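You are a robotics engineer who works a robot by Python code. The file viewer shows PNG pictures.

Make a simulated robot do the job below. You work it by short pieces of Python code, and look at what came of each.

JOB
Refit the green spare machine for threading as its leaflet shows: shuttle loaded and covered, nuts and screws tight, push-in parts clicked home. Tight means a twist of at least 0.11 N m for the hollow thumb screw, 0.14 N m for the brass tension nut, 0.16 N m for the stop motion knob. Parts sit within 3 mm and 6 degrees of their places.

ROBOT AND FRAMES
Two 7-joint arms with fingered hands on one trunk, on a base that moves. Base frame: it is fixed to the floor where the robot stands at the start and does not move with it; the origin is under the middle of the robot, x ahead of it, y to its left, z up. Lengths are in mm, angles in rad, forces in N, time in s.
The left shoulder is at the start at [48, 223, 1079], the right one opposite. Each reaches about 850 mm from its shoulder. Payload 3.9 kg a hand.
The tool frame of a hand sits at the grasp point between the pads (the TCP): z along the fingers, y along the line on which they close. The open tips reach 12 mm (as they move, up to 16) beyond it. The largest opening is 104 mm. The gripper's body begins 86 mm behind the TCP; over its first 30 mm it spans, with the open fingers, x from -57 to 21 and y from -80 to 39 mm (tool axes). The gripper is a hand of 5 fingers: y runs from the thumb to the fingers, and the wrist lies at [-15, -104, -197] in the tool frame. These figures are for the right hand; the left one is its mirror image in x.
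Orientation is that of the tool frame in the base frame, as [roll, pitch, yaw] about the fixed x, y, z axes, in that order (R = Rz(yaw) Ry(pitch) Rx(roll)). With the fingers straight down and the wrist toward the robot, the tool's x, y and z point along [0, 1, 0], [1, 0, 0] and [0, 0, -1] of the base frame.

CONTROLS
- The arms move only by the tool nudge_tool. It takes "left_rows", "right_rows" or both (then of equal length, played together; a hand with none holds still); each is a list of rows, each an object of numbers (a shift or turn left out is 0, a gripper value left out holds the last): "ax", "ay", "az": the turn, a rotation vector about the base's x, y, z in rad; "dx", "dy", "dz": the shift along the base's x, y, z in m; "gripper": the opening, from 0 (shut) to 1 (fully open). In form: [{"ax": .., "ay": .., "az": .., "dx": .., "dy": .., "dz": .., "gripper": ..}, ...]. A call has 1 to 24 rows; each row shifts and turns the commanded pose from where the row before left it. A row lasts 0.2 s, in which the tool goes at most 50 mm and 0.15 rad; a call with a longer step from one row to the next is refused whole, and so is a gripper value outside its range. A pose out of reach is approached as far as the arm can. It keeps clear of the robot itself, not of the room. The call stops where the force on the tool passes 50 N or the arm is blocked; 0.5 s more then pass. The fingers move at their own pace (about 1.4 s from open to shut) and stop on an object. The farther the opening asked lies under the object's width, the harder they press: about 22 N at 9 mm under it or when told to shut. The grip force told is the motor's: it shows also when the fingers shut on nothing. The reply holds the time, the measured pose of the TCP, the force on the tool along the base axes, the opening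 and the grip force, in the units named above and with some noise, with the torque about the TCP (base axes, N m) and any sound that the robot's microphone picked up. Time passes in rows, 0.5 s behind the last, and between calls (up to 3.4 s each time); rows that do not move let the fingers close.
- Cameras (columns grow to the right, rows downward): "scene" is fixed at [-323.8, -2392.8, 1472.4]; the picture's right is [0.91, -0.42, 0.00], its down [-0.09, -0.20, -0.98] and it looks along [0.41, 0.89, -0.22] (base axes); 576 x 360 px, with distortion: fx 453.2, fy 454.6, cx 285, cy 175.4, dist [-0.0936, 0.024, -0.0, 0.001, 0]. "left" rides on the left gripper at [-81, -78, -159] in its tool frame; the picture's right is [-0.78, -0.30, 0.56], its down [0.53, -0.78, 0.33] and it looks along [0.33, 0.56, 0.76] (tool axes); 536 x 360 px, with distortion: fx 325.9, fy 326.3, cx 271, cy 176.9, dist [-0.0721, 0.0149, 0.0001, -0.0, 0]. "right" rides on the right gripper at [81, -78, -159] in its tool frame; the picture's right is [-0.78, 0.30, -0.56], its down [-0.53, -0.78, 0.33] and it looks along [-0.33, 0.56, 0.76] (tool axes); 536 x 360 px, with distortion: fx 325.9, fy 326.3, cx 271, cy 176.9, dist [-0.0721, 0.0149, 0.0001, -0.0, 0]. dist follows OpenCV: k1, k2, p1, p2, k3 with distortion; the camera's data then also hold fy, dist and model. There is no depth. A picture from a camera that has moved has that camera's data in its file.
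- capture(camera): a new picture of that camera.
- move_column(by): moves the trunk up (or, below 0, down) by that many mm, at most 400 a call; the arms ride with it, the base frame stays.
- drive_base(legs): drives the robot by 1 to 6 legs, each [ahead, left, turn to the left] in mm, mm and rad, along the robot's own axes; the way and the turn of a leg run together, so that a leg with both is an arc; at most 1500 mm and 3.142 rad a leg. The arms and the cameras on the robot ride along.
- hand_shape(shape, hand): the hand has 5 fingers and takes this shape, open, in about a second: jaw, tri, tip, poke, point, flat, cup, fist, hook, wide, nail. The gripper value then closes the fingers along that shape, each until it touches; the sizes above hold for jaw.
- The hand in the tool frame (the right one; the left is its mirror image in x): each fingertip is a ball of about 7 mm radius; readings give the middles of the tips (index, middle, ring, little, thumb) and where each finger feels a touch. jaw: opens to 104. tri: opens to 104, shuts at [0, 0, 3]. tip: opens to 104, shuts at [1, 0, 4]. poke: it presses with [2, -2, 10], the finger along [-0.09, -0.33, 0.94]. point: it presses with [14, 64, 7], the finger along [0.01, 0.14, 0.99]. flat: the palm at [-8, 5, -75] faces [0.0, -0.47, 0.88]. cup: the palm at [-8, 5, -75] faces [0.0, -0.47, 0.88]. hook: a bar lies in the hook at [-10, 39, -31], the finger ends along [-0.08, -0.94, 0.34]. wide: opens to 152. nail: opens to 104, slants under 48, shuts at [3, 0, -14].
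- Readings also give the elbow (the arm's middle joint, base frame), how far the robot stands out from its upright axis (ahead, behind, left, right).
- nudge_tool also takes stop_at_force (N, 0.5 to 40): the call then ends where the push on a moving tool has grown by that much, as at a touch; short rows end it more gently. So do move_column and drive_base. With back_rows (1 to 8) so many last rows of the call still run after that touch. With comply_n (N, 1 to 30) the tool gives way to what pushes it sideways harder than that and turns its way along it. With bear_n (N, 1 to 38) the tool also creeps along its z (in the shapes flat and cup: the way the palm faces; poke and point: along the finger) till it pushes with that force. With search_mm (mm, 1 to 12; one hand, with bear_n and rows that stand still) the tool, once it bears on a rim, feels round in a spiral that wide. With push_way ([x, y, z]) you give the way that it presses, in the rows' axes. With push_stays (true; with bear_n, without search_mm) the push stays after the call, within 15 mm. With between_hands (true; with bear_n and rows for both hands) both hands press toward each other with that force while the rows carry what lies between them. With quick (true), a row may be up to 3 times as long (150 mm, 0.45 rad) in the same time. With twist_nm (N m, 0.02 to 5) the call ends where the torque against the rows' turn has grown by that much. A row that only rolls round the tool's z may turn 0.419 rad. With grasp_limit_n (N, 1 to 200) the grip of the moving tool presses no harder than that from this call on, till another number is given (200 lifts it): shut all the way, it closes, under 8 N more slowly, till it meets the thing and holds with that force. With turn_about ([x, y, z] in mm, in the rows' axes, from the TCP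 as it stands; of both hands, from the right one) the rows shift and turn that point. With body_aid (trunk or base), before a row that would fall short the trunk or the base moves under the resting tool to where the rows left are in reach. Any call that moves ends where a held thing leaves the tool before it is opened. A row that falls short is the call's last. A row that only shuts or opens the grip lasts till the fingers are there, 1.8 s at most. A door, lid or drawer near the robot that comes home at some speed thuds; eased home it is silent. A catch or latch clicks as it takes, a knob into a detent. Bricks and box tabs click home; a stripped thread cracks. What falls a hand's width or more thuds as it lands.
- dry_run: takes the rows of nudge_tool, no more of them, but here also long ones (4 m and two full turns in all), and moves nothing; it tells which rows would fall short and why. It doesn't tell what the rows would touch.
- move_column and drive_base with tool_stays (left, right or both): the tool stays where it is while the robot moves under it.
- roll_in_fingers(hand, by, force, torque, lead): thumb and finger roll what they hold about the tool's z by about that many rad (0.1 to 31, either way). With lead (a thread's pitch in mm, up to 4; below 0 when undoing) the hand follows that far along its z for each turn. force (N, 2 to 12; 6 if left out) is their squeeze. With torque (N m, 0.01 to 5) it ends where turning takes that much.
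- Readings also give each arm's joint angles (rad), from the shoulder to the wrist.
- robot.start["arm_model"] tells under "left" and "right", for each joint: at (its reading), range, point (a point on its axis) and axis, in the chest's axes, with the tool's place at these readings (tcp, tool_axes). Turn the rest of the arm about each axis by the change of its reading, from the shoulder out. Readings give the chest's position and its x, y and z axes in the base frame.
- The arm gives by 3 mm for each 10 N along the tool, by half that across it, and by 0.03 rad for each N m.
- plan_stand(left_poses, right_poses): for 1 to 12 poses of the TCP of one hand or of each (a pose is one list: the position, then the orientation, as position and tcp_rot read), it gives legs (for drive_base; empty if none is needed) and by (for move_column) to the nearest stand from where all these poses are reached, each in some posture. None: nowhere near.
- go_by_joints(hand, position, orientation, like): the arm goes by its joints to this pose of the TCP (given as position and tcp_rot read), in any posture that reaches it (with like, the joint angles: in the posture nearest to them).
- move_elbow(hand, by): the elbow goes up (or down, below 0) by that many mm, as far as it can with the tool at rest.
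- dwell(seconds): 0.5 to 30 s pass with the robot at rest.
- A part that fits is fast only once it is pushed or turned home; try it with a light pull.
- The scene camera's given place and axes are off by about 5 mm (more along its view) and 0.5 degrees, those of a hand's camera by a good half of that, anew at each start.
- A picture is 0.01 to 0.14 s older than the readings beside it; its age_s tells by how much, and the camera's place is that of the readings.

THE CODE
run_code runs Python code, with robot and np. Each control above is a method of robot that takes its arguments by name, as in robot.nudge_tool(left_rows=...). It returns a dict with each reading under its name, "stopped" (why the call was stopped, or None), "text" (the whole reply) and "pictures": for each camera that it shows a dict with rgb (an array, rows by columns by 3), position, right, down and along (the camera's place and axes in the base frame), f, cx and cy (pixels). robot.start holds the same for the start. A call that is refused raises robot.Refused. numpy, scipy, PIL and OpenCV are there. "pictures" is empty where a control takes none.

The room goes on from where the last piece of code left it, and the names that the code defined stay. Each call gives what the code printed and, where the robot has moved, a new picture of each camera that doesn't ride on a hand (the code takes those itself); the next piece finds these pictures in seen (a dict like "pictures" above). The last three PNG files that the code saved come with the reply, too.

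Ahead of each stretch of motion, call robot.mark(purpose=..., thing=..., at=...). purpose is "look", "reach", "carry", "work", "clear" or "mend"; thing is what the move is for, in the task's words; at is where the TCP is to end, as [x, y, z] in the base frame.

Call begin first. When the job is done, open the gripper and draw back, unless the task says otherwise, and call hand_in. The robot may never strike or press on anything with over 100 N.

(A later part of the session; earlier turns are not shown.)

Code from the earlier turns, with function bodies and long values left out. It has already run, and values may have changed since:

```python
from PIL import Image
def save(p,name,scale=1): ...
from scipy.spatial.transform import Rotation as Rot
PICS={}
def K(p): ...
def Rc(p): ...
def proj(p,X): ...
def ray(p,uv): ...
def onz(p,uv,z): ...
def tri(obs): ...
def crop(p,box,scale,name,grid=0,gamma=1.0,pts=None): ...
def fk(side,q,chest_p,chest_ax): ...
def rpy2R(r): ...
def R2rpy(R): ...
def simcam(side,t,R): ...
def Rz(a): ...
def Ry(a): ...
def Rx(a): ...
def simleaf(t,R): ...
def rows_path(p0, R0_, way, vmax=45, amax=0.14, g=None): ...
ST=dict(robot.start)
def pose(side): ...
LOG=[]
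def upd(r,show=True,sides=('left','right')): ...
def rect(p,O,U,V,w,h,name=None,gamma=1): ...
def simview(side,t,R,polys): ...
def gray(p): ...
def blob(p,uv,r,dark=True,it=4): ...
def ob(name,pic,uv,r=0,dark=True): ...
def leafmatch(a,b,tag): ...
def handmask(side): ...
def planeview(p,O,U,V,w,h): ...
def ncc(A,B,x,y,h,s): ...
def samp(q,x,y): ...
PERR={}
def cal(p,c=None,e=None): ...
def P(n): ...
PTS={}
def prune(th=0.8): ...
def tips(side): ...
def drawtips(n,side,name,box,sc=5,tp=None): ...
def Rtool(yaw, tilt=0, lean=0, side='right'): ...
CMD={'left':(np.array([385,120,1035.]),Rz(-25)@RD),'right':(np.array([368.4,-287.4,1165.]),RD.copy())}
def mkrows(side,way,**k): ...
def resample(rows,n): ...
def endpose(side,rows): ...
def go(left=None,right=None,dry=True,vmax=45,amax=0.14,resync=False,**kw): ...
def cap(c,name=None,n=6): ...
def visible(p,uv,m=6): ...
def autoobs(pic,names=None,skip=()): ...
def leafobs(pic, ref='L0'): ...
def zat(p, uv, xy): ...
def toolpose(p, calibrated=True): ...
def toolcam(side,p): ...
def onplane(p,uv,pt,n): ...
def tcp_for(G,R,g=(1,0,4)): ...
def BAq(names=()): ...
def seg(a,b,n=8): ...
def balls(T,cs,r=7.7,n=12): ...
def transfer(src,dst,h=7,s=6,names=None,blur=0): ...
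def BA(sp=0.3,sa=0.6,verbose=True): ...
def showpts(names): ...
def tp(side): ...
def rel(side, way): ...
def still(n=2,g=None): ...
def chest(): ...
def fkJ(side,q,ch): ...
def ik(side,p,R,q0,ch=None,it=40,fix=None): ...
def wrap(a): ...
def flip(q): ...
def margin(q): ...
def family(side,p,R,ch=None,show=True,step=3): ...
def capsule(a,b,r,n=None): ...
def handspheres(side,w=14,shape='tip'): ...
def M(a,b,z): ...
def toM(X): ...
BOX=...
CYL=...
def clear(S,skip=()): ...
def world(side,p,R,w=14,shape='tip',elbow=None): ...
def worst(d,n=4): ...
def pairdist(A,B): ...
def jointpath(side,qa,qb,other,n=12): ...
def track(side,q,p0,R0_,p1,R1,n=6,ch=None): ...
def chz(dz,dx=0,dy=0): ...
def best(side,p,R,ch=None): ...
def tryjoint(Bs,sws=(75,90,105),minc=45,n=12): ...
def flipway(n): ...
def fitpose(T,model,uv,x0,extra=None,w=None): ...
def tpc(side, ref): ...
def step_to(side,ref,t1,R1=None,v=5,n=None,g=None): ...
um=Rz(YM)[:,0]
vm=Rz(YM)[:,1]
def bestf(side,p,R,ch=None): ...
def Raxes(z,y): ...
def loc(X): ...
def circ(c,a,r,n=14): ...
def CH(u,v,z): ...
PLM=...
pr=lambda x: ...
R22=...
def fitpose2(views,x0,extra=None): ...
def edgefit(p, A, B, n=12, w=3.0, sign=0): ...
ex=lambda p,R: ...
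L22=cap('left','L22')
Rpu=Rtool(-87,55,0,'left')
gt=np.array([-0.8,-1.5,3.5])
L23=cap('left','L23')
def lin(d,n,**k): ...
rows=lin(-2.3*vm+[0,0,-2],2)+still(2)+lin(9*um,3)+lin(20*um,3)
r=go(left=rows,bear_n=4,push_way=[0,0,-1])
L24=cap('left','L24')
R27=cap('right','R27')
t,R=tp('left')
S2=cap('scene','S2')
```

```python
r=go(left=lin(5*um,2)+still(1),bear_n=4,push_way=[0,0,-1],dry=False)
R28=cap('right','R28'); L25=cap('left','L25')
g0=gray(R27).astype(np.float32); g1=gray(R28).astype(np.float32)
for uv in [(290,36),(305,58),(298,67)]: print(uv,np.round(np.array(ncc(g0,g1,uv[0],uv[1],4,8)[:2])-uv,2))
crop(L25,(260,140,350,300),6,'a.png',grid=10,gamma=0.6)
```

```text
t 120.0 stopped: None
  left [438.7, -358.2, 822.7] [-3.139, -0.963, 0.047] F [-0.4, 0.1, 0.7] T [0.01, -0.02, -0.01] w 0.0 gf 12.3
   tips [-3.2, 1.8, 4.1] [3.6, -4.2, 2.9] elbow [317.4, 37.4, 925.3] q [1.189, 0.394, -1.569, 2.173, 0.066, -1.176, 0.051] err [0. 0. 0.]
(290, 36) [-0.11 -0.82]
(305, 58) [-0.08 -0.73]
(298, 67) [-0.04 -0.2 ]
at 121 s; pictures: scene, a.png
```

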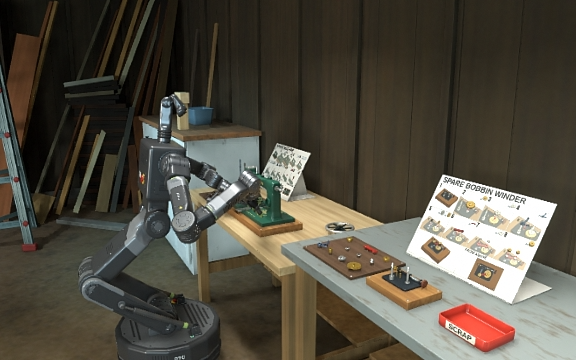

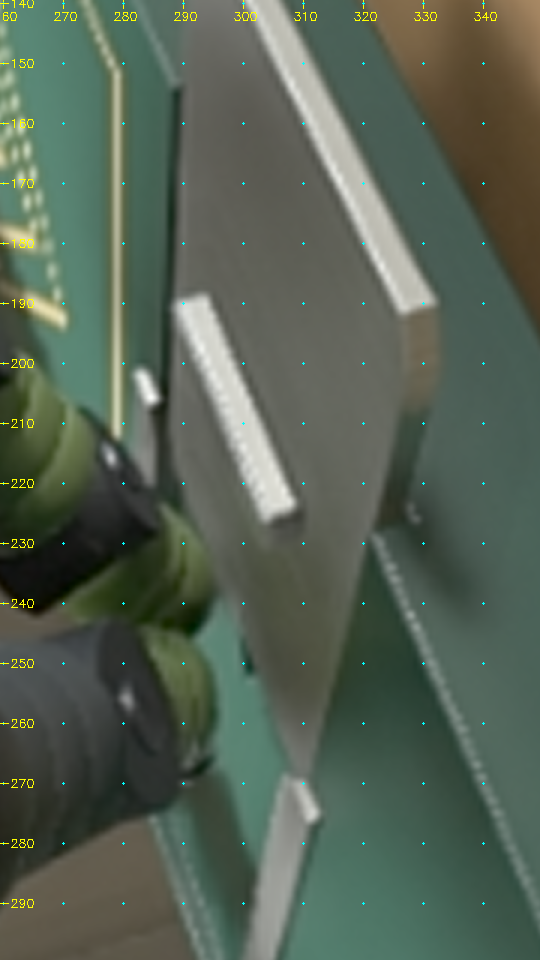

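```python
ob('gFL','L25',(279,150.3)); ob('chR','L25',(289,153.5)); ob('chL','L25',(322,229)); ob('lipLo','L25',(312.7,276.5)); ob('lipRo','L25',(282.3,200.7))
for k in ['R26','R27','R28']: transfer('R21',k,h=6); ob('gFL',k,np.array(ncc(gray(R22).astype(np.float32),gray(PICS[k]).astype(np.float32),298,67,4,4)[:2])+(0.2,0.8))
BA(verbose=False); showpts(['chR','chL','lipLo','lipRo']); pk0=(PTS['pkL']+PTS['pkR'])/2
crop(L25,(280,120,350,285),7,'a.png',grid=5,gamma=0.7); crop(R28,(280,12,330,100),12,'b.png',grid=5,gamma=0.7)
print(loc([PTS[n] for n in ['lipRo','lipLo','chR','chL']]))
```

```text
R21 R26 1
R21 R27 2
R21 R28 1
left [-1.62 -2.38  4.28 -3.11 -4.28  3.48] sd [0.45 0.43 0.5  1.03 0.92 0.75]
right [ 2.99 -0.41  2.81  4.34  1.21 -1.69] sd [0.45 0.33 0.46 0.7  0.74 0.65]
R27 3 rms 0.15 [ 0.77  0.26  0.08 -0.3   0.65 -0.01]
R28 2 rms 0.13 [ 0.15 -0.38 -0.02  0.46  0.19  0.03]
L25 5 rms 0.97 [-0.38 -0.35  0.61  0.14 -0.13 -0.08]
chR [ 385.46 -380.09  811.9 ] {'R17': [-0.3, -0.0], 'R8': [-0.4, -0.2], 'R11': [-0.2, 0.0], 'L22': [-0.7, 0.0], 'L25': [-0.2, 0.5]}
chL [ 383.21 -339.49  811.61] {'R20': [-0.3, -0.8], 'R17': [0.5, 0.2], 'R8': [0.2, 0.1], 'R11': [0.2, 0.2], 'L19': [-0.0, 0.3], 'L22': [0.5, 0.3], 'L25': [-0.1, -2.2]}
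lipLo [ 432.21 -332.69  812.87] {'R20': [0.2, 0.0], 'R17': [-0.2, -0.4], 'R11': [-0.3, 0.2], 'R7': [0.2, 0.1], 'L25': [-0.1, 0.1]}
lipRo [ 433.83 -382.14  812.92] {'R20': [0.6, 0.4], 'R17': [0.0, 0.1], 'R11': [-0.0, -0.2], 'R8': [0.4, 0.3], 'R14': [0.1, -0.8], 'R7': [-0.2, -0.0], 'L25': [0.5, -1.2]}
[[ 30.6  -24.38   3.36]
 [ 31.56  25.09   3.31]
 [-17.6  -19.8    2.33]
 [-17.73  20.87   2.05]]
at 121 s; pictures: a.png, b.png
```

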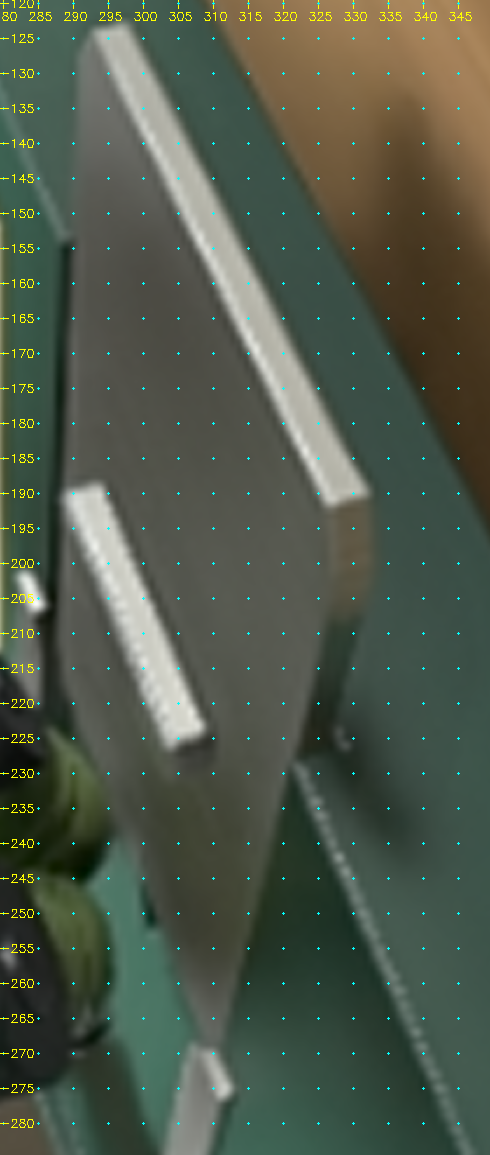

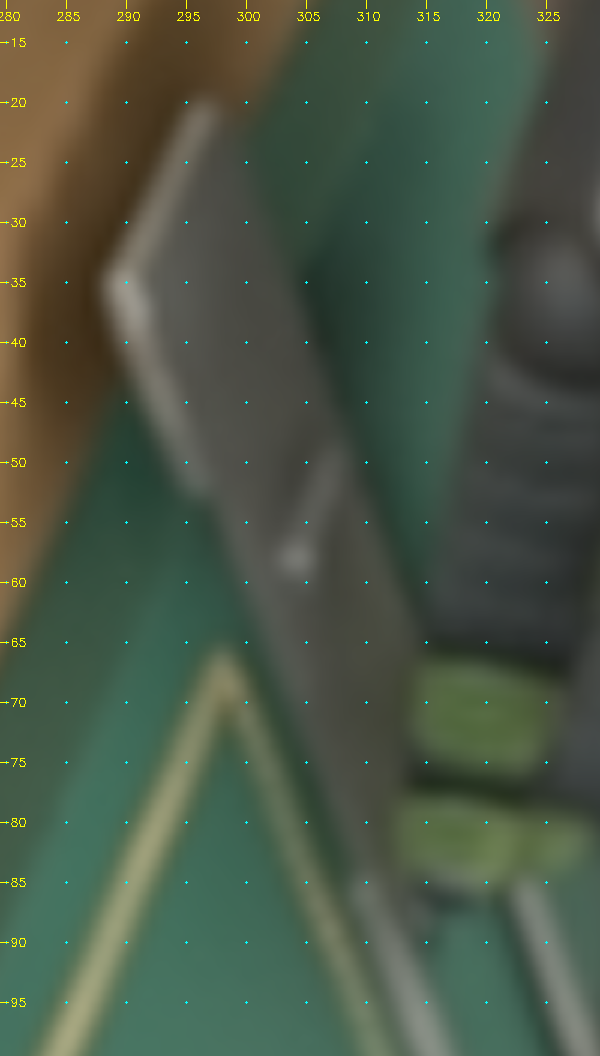

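```python
views=[(P('L25'),[PLM['a'],PLM['b'],(-40,17.65,-2.5),(-40,-17.65,-2.5),(-2.3,-10.3,2.4),(-2.3,10.3,2.4)],[(292.7,123.7),(326.4,191.7),(332,189.7),(297.3,123.2),(288.5,190.2),(303.6,226.4)],0.4),(P('R28'),[PLM['a'],PLM['b']],[(290.3,34),(297.3,19.7)],0.7)]
pw,Rw,res=fitpose2(views,(CH(-2,0,2.5),Rz(3))); print(loc(pw),Rot.from_matrix(Rw).as_euler('ZYX',degrees=True),res)
print({k:loc(pw+Rw@np.array(v))[0].round(1).tolist() for k,v in PLM.items()})
wall=[CH(u,20.5,2.6) for u in(-17.7,0,15,31)]+[CH(u,-19.8,2.6) for u in(-17.7,0,15,31)]
o1=crop(L25,(280,140,335,285),8,None,grid=0,gamma=0.7,pts=proj(P('L25'),pw+np.array(list(PLM.values()))@Rw.T))
o2=crop(L25,(280,140,335,285),8,None,grid=0,gamma=0.7,pts=proj(P('L25'),wall+[PTS['pkTip']]))
Image.fromarray(np.hstack([o1,o2])).save('a.png')
crop(L22,(225,230,275,315),12,'b.png',grid=5,gamma=0.55)
```

```text
[[-1.34  1.64  3.55]] [ 3.6  -1.46 -0.28] [-1.36  0.71 -1.   -0.14  1.21  0.42  1.28 -1.21  0.21  0.8  -0.26 -0.64  0.4   0.54  0.23 -0.02]
{'a': [-41.1, -16.4, 2.6], 'a2': [-36.8, -18.5, 2.7], 'b': [-41.5, 18.9, 2.4], 'b2': [-37.2, 21.0, 2.5], 'd2': [34.1, 21.8, 4.4], 'd': [38.5, 19.7, 4.5], 'c': [38.8, -15.6, 4.7], 'c2': [34.5, -17.7, 4.6]}
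at 121 s; pictures: a.png, b.png
```

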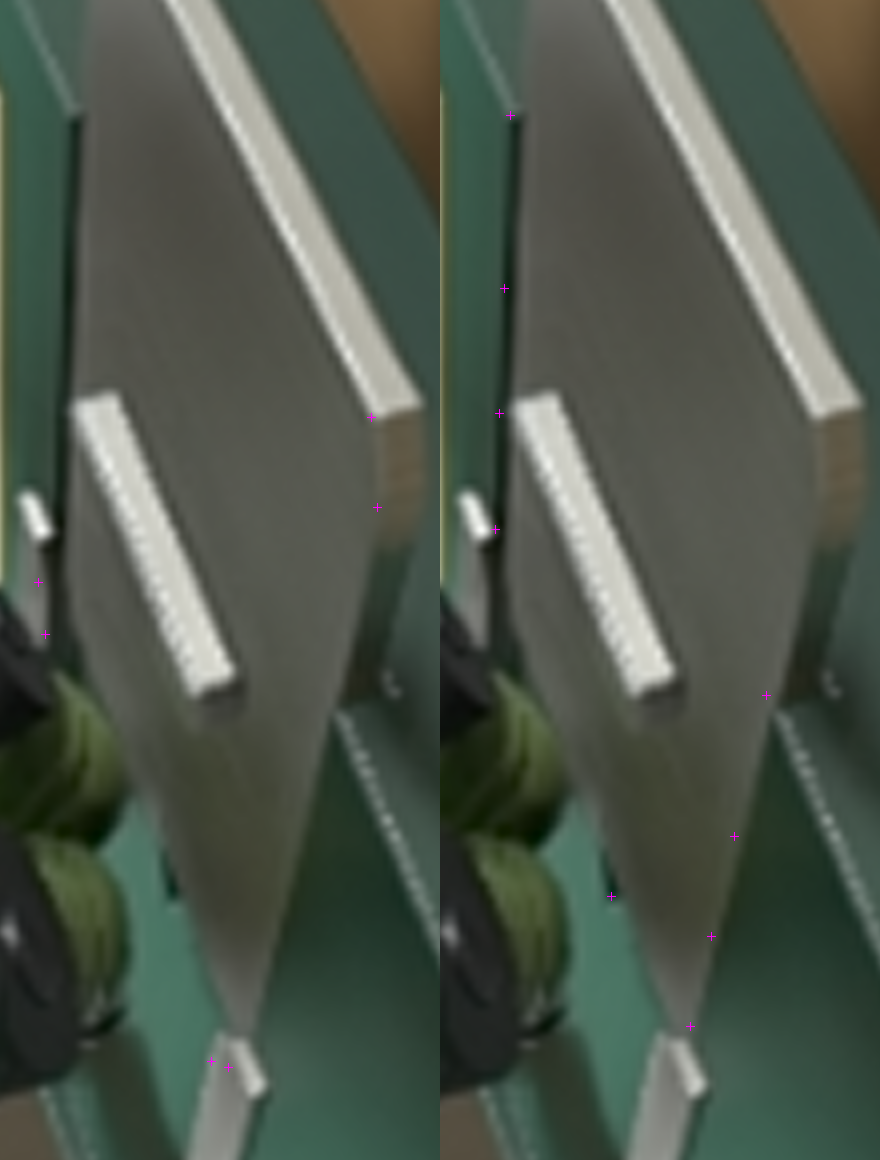

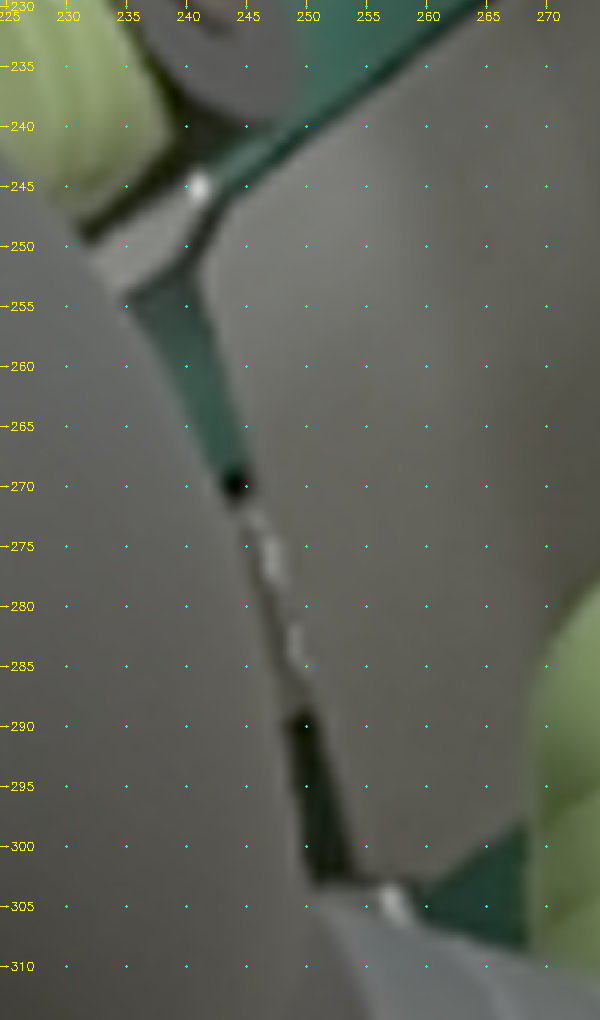

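```python
robot.mark(purpose='mend',thing='slide plate',at=(CH(10,0,10)-Rpu@gt).tolist())
t,R=toolpose(L25); u0=loc(t+L25['tips'][[0,4]]@R.T); print(u0)
p=CMD['left'][0]; back=-14.5-u0[:,0].mean()
r=go(left=mkrows('left',[(p+[0,0,7],None,None,7),(p+back*um+[0,0,8],None,None,20),(p+back*um+[0,0,2],None,None,6)]))
robot.mark(purpose='work',thing='slide plate',at=(CH(10,0,10)-Rpu@gt).tolist())
r=go(left=still(3)+lin(20*um,7),bear_n=3,push_way=[0,0,-1],dry=False)
R29=cap('right','R29'); L26=cap('left','L26'); t,R=tp('left'); print(loc(t+L26['tips'][[0,4]]@R.T))
crop(R29,(275,10,345,110),9,'b.png',grid=10,gamma=0.6); crop(L26,(220,140,380,330),5,'a.png',grid=10,gamma=0.6)
```

```text
[[37.73 -2.65  7.76]
 [40.65  3.33 14.03]]
t 122.6 stopped: None
  left [384.1, -361.0, 823.9] [-3.139, -0.963, 0.047] F [-0.1, 0.4, 0.5] T [-0.01, 0.0, -0.01] w 0.0 gf 12.3
   tips [-1.9, 1.9, 3.8] [2.7, -7.6, 3.0] elbow [310.5, 23.5, 906.2] q [1.121, 0.346, -1.609, 2.299, -0.028, -1.351, 0.068] err [-0.98  0.01 -0.8 ]
t 125.2 stopped: None
  left [405.7, -361.4, 821.6] [3.142, -0.965, 0.047] F [-1.1, -0.3, 0.8] T [-0.01, 0.0, -0.01] w 0.0 gf 12.8
   tips [-1.8, 3.1, 3.2] [2.7, -5.2, 2.1] elbow [310.4, 28.4, 910.8] q [1.136, 0.367, -1.588, 2.25, 0.002, -1.279, 0.056] err [0. 0. 0.]
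[[ 3.71 -7.01  7.77]
 [ 5.41  1.28 12.11]]
at 125 s; pictures: scene, b.png, a.png
```

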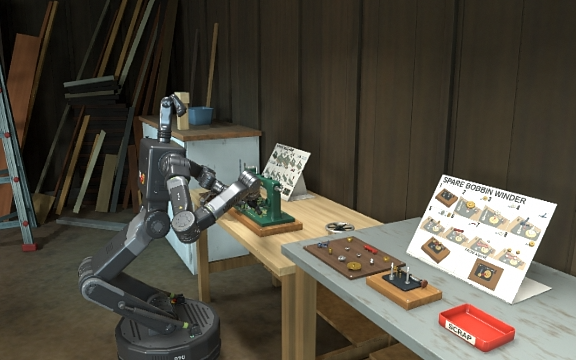

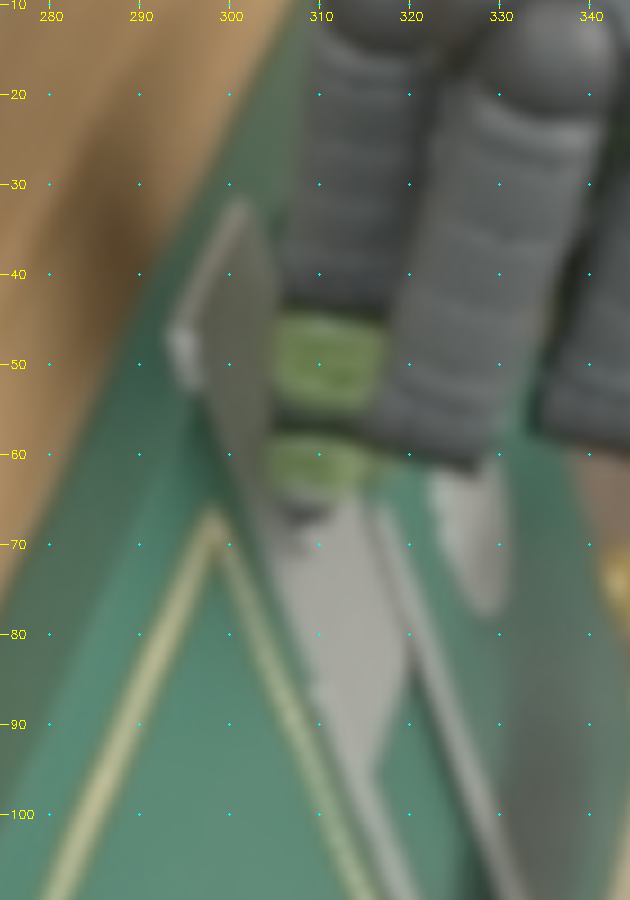

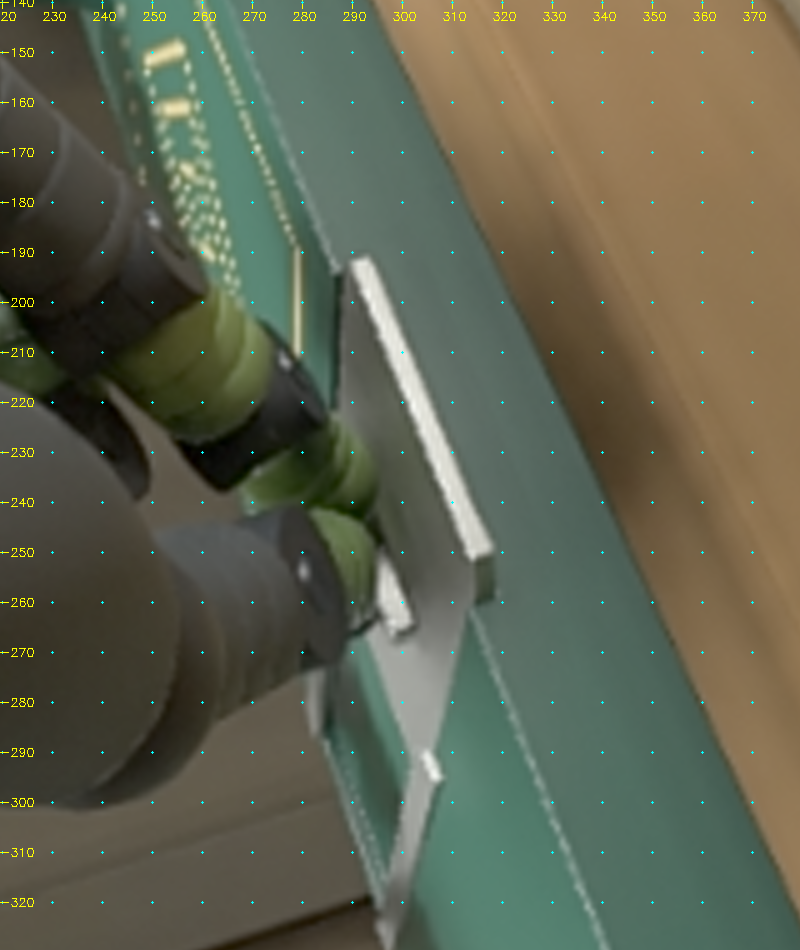

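```python
robot.mark(purpose='work',thing='slide plate',at=(CH(69,0,10)-Rpu@gt).tolist())
r=go(left=still(1)+lin(4*um+1.5*vm,1)+lin(60*um,10),bear_n=3,push_way=[0,0,-1],dry=False)
R30=cap('right','R30'); L27=cap('left','L27'); t,R=tp('left'); print(loc(t+L27['tips'][[0,4]]@R.T)); PERR['R30']=PERR['R28'].copy()
crop(R30,(280,30,360,140),9,'b.png',grid=10,gamma=0.6,pts=proj(P('R30'),[CH(u,v,2.3) for u in(30,40) for v in(-17.6,17.6)])); crop(L27,(220,120,380,330),5,'a.png',grid=10,gamma=0.6)
```

```text
t 128.1 stopped: None
  left [467.1, -355.7, 821.9] [3.142, -0.963, 0.047] F [-1.3, 0.3, 2.4] T [-0.02, -0.01, 0.0] w 0.0 gf 11.9
   tips [-1.8, 3.1, 3.2] [3.8, -5.8, 3.7] elbow [317.0, 44.7, 929.3] q [1.196, 0.412, -1.529, 2.096, 0.113, -1.084, 0.005] err [0. 0. 0.]
[[68.94 -4.49  9.39]
 [72.59  4.38 13.72]]
at 129 s; pictures: scene, b.png, a.png
```

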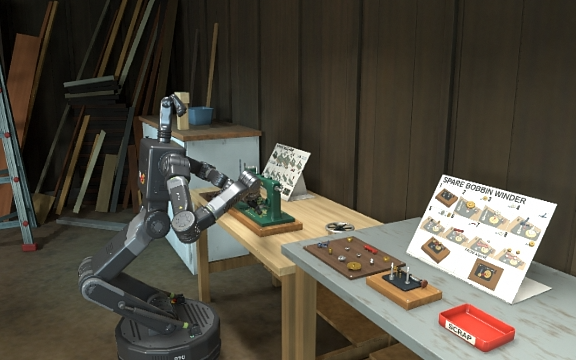

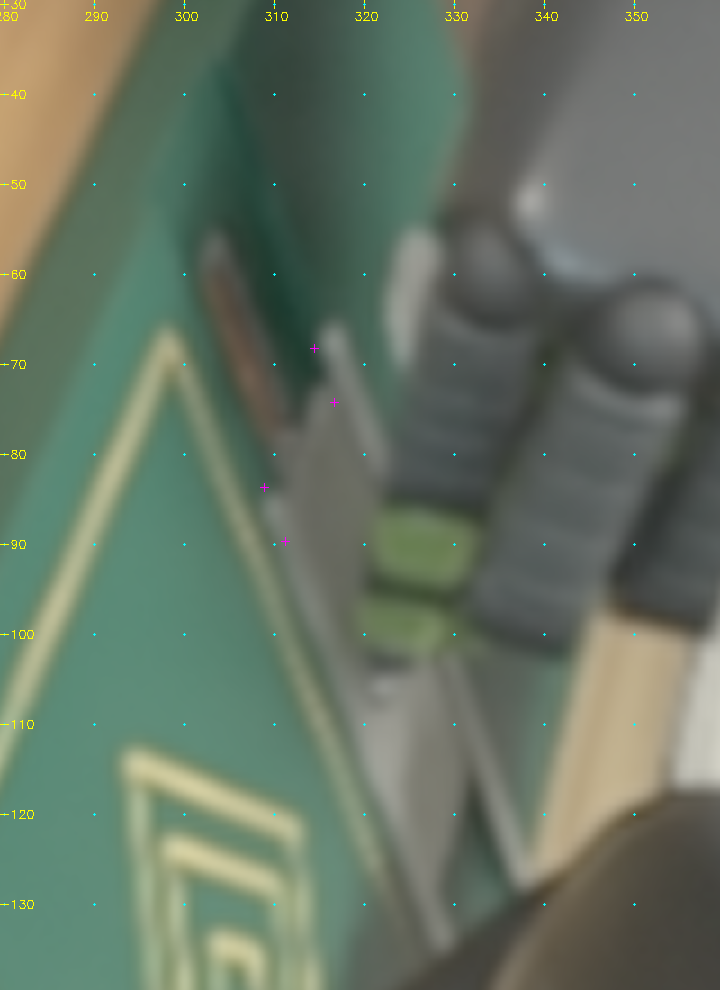

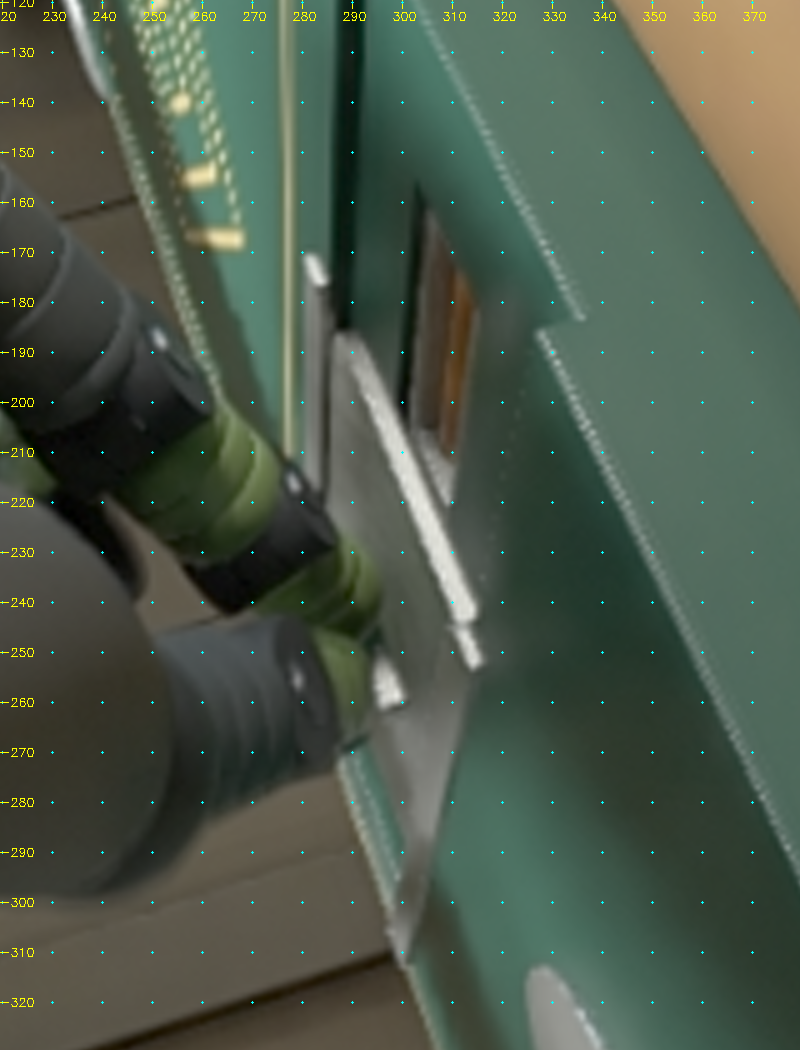

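```python
import inspect
pl=cap('left','L28'); pr=cap('right','R31'); ps=cap('scene','S3')
crop(pl,(0,0,536,360),2,'a.png'); crop(pr,(0,0,536,360),2,'b.png'); crop(ps,(0,0,576,360),2,'c.png')
print(LOG[-1])
```

```text
clock: 128.1
left_position: [467.1, -355.7, 821.9]
left_tcp_rot: [3.142, -0.963, 0.047]
left_wrist_force: [-1.3, 0.3, 2.4]
left_ft_torque: [-0.02, -0.01, 0.0]
left_grip_width: 0.0
left_gripper_force: 11.9
left_shape: tip
left_fingertips: [[-1.8, 3.1, 3.2], [8.9, -3.9, -51.3], [24.7, -7.6, -59.2], [35.4, -7.9, -65.0], [3.8, -5.8, 3.7]]
left_joint angles: [1.196, 0.412, -1.529, 2.096, 0.113, -1.084, 0.005]
left_elbow: [317.0, 44.7, 929.3]
right_position: [363.5, -654.9, 875.0]
right_tcp_rot: [3.137, 0.527, -3.099]
right_wrist_force: [0.3, 0.3, 0.6]
right_ft_torque: [0.03, -0.01, -0.05]
right_grip_width: 20.6
right_gripper_force: 0.1
right_shape: tip
right_fingertips: [[-0.2, 16.7, 4.4], [-8.5, -4.3, -46.8], [-25.5, -7.1, -56.4], [-37.0, -7.0, -62.4], [-0.1, -18.2, 3.0]]
right_joint angles: [-0.134, 0.993, 0.621, 2.117, -1.368, 1.491, 1.665]
right_elbow: [18.1, -792.9, 911.0]
left joints allow a turn about the tool's z of: [2.618, -1.92]
trunk travel left (down, up): [-200.0, 191.0]
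robot x, y, heading: [1.2, -285.7, -0.007]
stands out: [486.0, 415.0, 393.0, 575.0]
chest position: [8.1, -292.1, 1084.1]
chest axes: [[0.9914, -0.0029, -0.131], [0.0031, 1.0, 0.0014], [0.131, -0.0017, 0.9914]]
at 133 s; pictures: a.png, b.png, c.png
```

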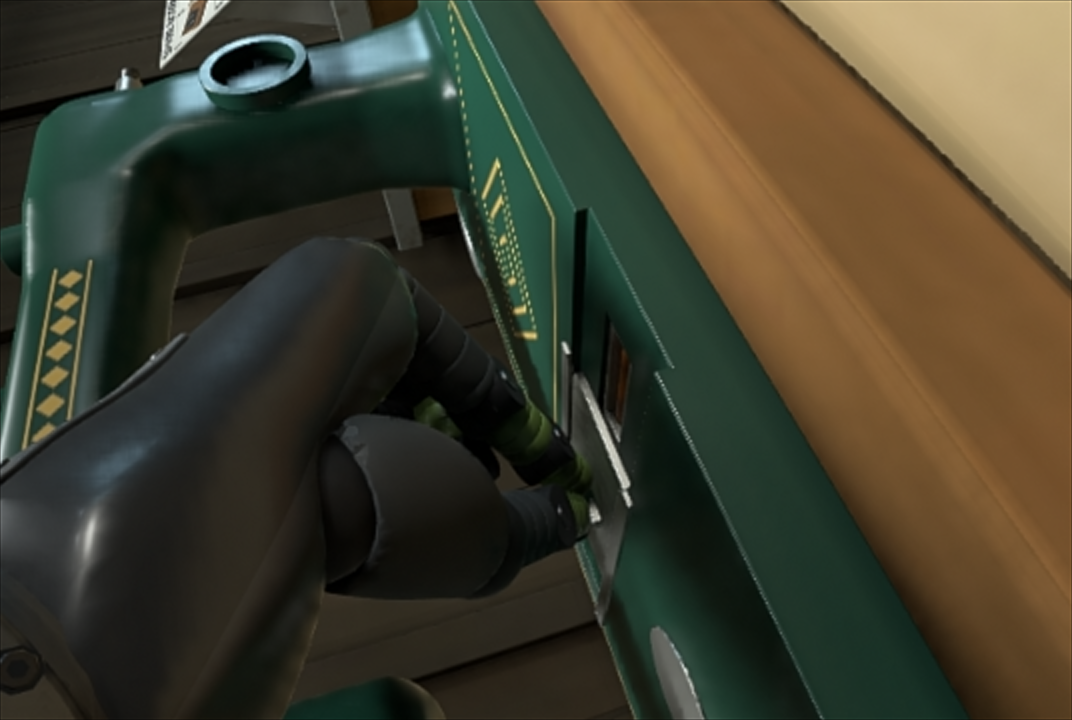

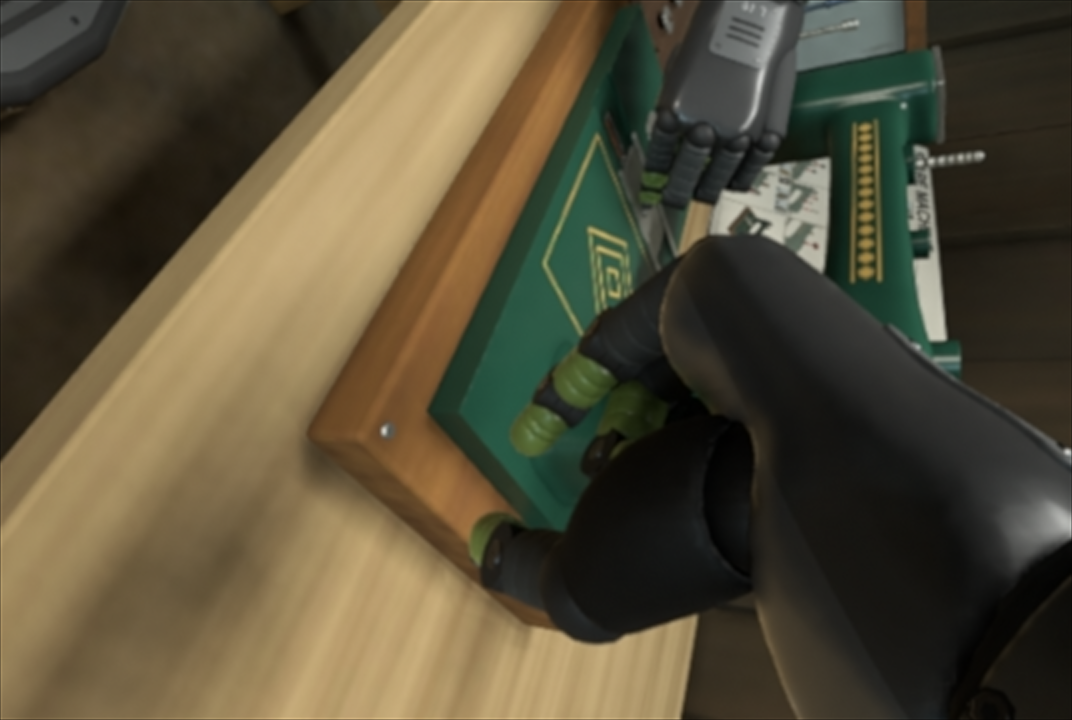

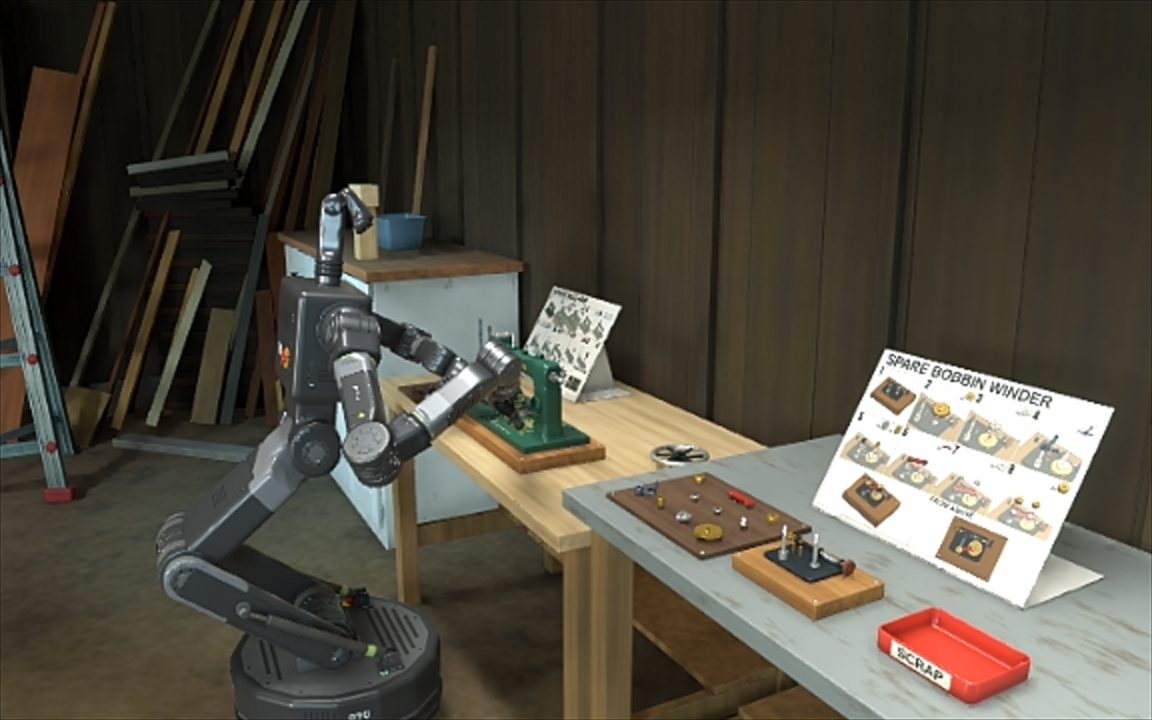

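```python
print(BOX); print(CYL)
crop(P('L28'),(250,90,370,330),4,'a.png',gamma=0.7)
crop(P('R31'),(280,30,400,150),7,'b.png',gamma=0.7)
```

```text
{'head': ((-28, -27, 893), (28, 30, 1008)), 'arm': ((-21, -300, 935), (21, 0, 986)), 'pillar': ((-30, -300, 812), (30, -235, 985)), 'bed': ((-85, -320, 790), (85, 57, 813)), 'wood': ((-107, -342, 765), (107, 78, 797)), 'stud': ((-4, -75, 985), (4, -67, 1023)), 'shaft': ((-9, -350, 945), (9, -295, 963))}
{'bar1': (567.7, 90.9, 6, 950), 'bar2': (565, 160, 6, 975), 'pin': (573.3, 24.4, 3, 837), 'spool': (391.7, -126, 21, 813), 'tscrew': (513, 42, 11, 795), 'oil': (516.5, -18, 7, 793), 'felt': (519.6, -76.8, 16, 782), 'nut': (577.3, -118.2, 10, 784), 'disc1': (453.8, -70.7, 14, 782), 'disc2': (451, -10.8, 14, 782), 'bobbin': (360, -80.5, 5, 803), 'spring': (386, -68, 7, 792), 'knob': (385, -10, 22, 790), 'cover': (505, 130, 20, 795), 'washer': (450, 70, 15, 782), 'bee': (445, 150, 9, 790)}
at 133 s; pictures: a.png, b.png
```

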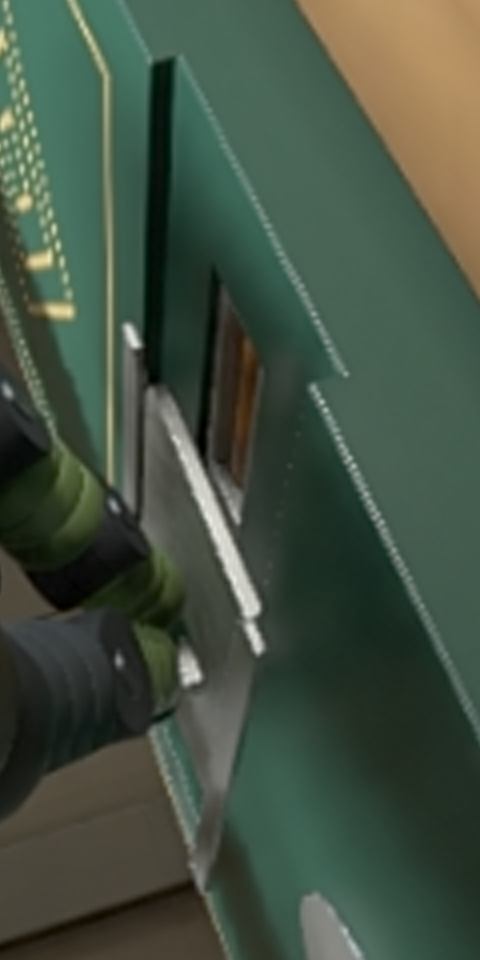

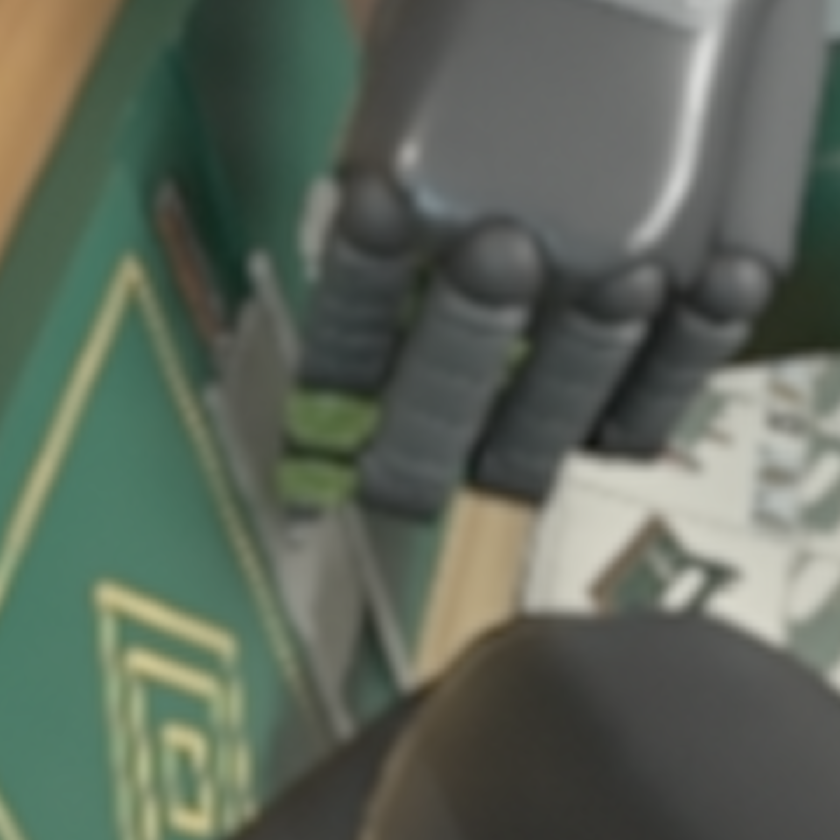

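```python
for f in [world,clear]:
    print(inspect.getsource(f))
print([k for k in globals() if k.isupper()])
print(PLM)
p,R=CMD['left']
for du in (0,10,20,30):
    print(du,worst(clear(world('left',p+um*du,R,0,'tip',ST['left_elbow']),())))
```

```text
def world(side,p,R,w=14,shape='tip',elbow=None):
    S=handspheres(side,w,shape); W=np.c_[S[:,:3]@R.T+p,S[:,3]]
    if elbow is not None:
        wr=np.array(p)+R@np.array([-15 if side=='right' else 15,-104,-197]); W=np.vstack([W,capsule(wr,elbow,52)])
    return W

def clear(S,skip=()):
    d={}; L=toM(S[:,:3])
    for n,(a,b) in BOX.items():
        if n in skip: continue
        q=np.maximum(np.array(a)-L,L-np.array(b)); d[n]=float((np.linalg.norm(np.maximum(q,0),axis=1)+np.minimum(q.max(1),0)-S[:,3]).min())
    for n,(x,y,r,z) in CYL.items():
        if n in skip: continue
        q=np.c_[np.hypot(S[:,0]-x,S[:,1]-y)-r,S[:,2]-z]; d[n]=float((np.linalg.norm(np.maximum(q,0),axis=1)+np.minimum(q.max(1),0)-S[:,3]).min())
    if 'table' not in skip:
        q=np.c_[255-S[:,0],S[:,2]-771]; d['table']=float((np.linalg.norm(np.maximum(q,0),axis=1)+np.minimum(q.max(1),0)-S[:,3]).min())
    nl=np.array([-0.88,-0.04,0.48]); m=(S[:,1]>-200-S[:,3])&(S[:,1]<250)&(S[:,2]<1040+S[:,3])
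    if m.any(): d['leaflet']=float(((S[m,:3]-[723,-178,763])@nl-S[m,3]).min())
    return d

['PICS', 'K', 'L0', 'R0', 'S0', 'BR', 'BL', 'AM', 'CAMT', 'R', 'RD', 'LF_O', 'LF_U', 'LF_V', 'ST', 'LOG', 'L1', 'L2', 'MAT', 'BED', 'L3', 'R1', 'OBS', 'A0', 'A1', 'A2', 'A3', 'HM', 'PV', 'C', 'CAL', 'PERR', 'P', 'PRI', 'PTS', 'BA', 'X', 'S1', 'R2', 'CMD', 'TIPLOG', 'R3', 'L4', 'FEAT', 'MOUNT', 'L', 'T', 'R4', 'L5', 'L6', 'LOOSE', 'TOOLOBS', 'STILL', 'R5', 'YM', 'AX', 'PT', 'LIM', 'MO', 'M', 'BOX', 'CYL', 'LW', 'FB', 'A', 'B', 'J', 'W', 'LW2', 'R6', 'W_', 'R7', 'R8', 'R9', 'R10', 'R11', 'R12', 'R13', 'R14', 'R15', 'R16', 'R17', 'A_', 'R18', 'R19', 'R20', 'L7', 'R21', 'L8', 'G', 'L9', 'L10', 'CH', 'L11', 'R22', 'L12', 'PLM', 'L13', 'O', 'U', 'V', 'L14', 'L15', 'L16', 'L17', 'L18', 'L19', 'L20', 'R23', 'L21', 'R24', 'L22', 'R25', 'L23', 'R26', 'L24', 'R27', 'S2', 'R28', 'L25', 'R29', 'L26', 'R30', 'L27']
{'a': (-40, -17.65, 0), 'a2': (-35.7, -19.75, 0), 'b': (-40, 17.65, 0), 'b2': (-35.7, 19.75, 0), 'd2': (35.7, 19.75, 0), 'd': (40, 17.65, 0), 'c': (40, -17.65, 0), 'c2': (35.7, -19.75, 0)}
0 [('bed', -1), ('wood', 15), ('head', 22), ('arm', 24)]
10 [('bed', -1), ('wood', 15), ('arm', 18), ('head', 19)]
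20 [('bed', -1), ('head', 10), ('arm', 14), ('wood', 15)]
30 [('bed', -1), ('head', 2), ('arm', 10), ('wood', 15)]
at 133 s; pictures: none, as the robot has not moved
```

```python
robot.mark(purpose='work',thing='first slide plate',at=[482,-355,822])
r=go(left=lin(um*15,5),bear_n=3,push_way=[0,0,-1])
p,R=CMD['left']
Rn=Rtool(-87,0,0,'left')
way=[(p+[-3,0,8],R,None,12),(p-um*75+[0,0,22],R,None,40),(np.array([360,-300,880.]),Rtool(-87,40,0,'left')),(np.array([360,-120,900.]),Rtool(-87,15,0,'left')),(np.array([372,60,850.]),Rn),(np.array([374,76,815.]),Rn,None,25)]
rows=mkrows('left',way); print(len(rows))
pp,RR=p.copy(),R.copy()
for rw in rows:
    pp=pp+np.array([rw['dx'],rw['dy'],rw['dz']])*1000; RR=Rot.from_rotvec([rw['ax'],rw['ay'],rw['az']]).as_matrix()@RR
    print(pp.round(0),worst(clear(world('left',pp,RR,0,'tip')),3))
crop(cap('right','R32'),(280,30,400,150),7,'b.png',gamma=0.7)
crop(cap('left','L29'),(250,90,370,330),4,'a.png',gamma=0.7)
```

```text
t 134.7 stopped: None
  left [483.9, -354.7, 821.0] [-3.139, -0.963, 0.047] F [-0.1, -0.6, 2.7] T [-0.04, -0.02, -0.02] w 0.0 gf 11.9
   tips [-2.2, 2.4, 4.1] [3.9, -6.6, 3.6] elbow [320.3, 46.5, 933.4] q [1.208, 0.415, -1.518, 2.054, 0.14, -1.04, -0.009] err [0. 0. 0.]
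17
[ 481. -355.  829.] [('bed', 6), ('arm', 10), ('head', 12)]
[ 445. -357.  836.] [('bed', 13), ('arm', 26), ('head', 28)]
[ 409. -359.  843.] [('bed', 20), ('wood', 36), ('arm', 46)]
[ 385. -329.  862.] [('bed', 38), ('head', 45), ('arm', 52)]
[ 360. -300.  880.] [('bed', 59), ('head', 59), ('arm', 66)]
[ 360. -264.  884.] [('head', 52), ('arm', 59), ('bed', 62)]
[ 360. -228.  888.] [('head', 46), ('arm', 65), ('bed', 66)]
[ 360. -192.  892.] [('head', 58), ('bed', 80), ('spool', 81)]
[ 360. -156.  896.] [('spool', 74), ('head', 84), ('bobbin', 102)]
[ 360. -120.  900.] [('spool', 76), ('bobbin', 90), ('spring', 106)]
[362. -84. 890.] [('spool', 69), ('bobbin', 76), ('spring', 89)]
[365. -48. 880.] [('bobbin', 68), ('spool', 75), ('spring', 78)]
[367. -12. 870.] [('knob', 68), ('bobbin', 77), ('spring', 79)]
[370.  24. 860.] [('knob', 59), ('table', 77), ('spring', 94)]
[372.  60. 850.] [('knob', 62), ('table', 67), ('washer', 83)]
[373.  68. 832.] [('table', 50), ('knob', 55), ('washer', 70)]
[374.  76. 815.] [('table', 32), ('knob', 48), ('washer', 60)]
at 136 s; pictures: scene, b.png, a.png
```

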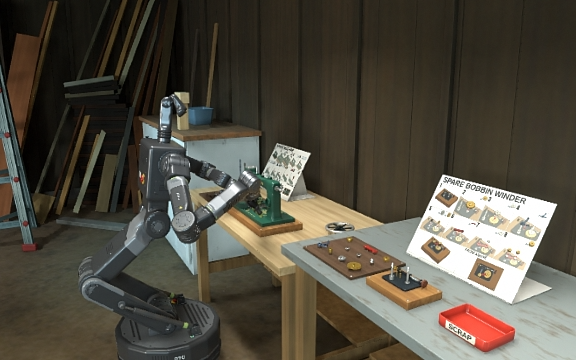

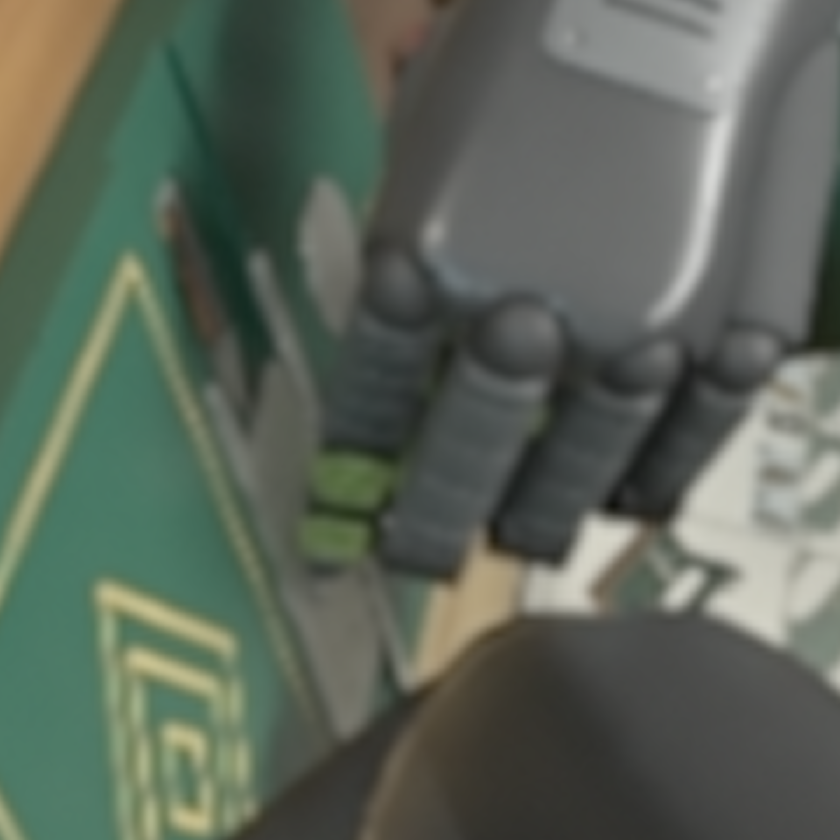

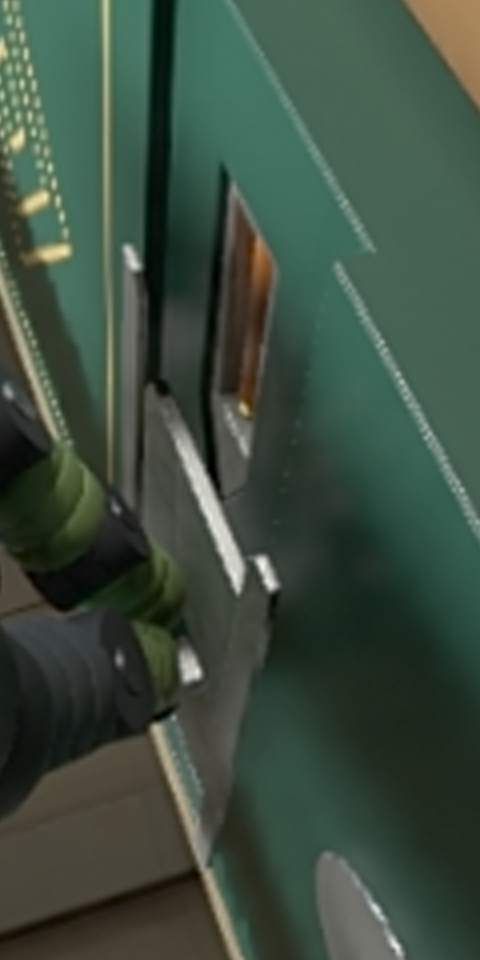

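```python
robot.mark(purpose='mend',thing='second slide plate',at=[374,76,815])
r=go(left=rows+still(2))
pl=cap('left','L30'); crop(pl,(0,0,536,360),2,'a.png',grid=40)
crop(cap('right','R33'),(280,30,400,150),7,'b.png',gamma=0.7)
```

```text
DRY: left hand would fall short: row 6, 7 (row 6: joint 4 at its end (1 is at the shoulder); short by 25.0 mm and 0.052 rad; another posture of the arm reaches the last pose; with body_aid the robot looks for a place from which the rows are in reach)
left fingertips at the last pose, as now bent (base frame): [[372.0, 73.0, 810.0], [383.0, 80.0, 862.0], [399.0, 83.0, 870.0], [410.0, 85.0, 876.0], [378.0, 82.0, 810.0]]
at 138 s; pictures: scene, a.png, b.png
```

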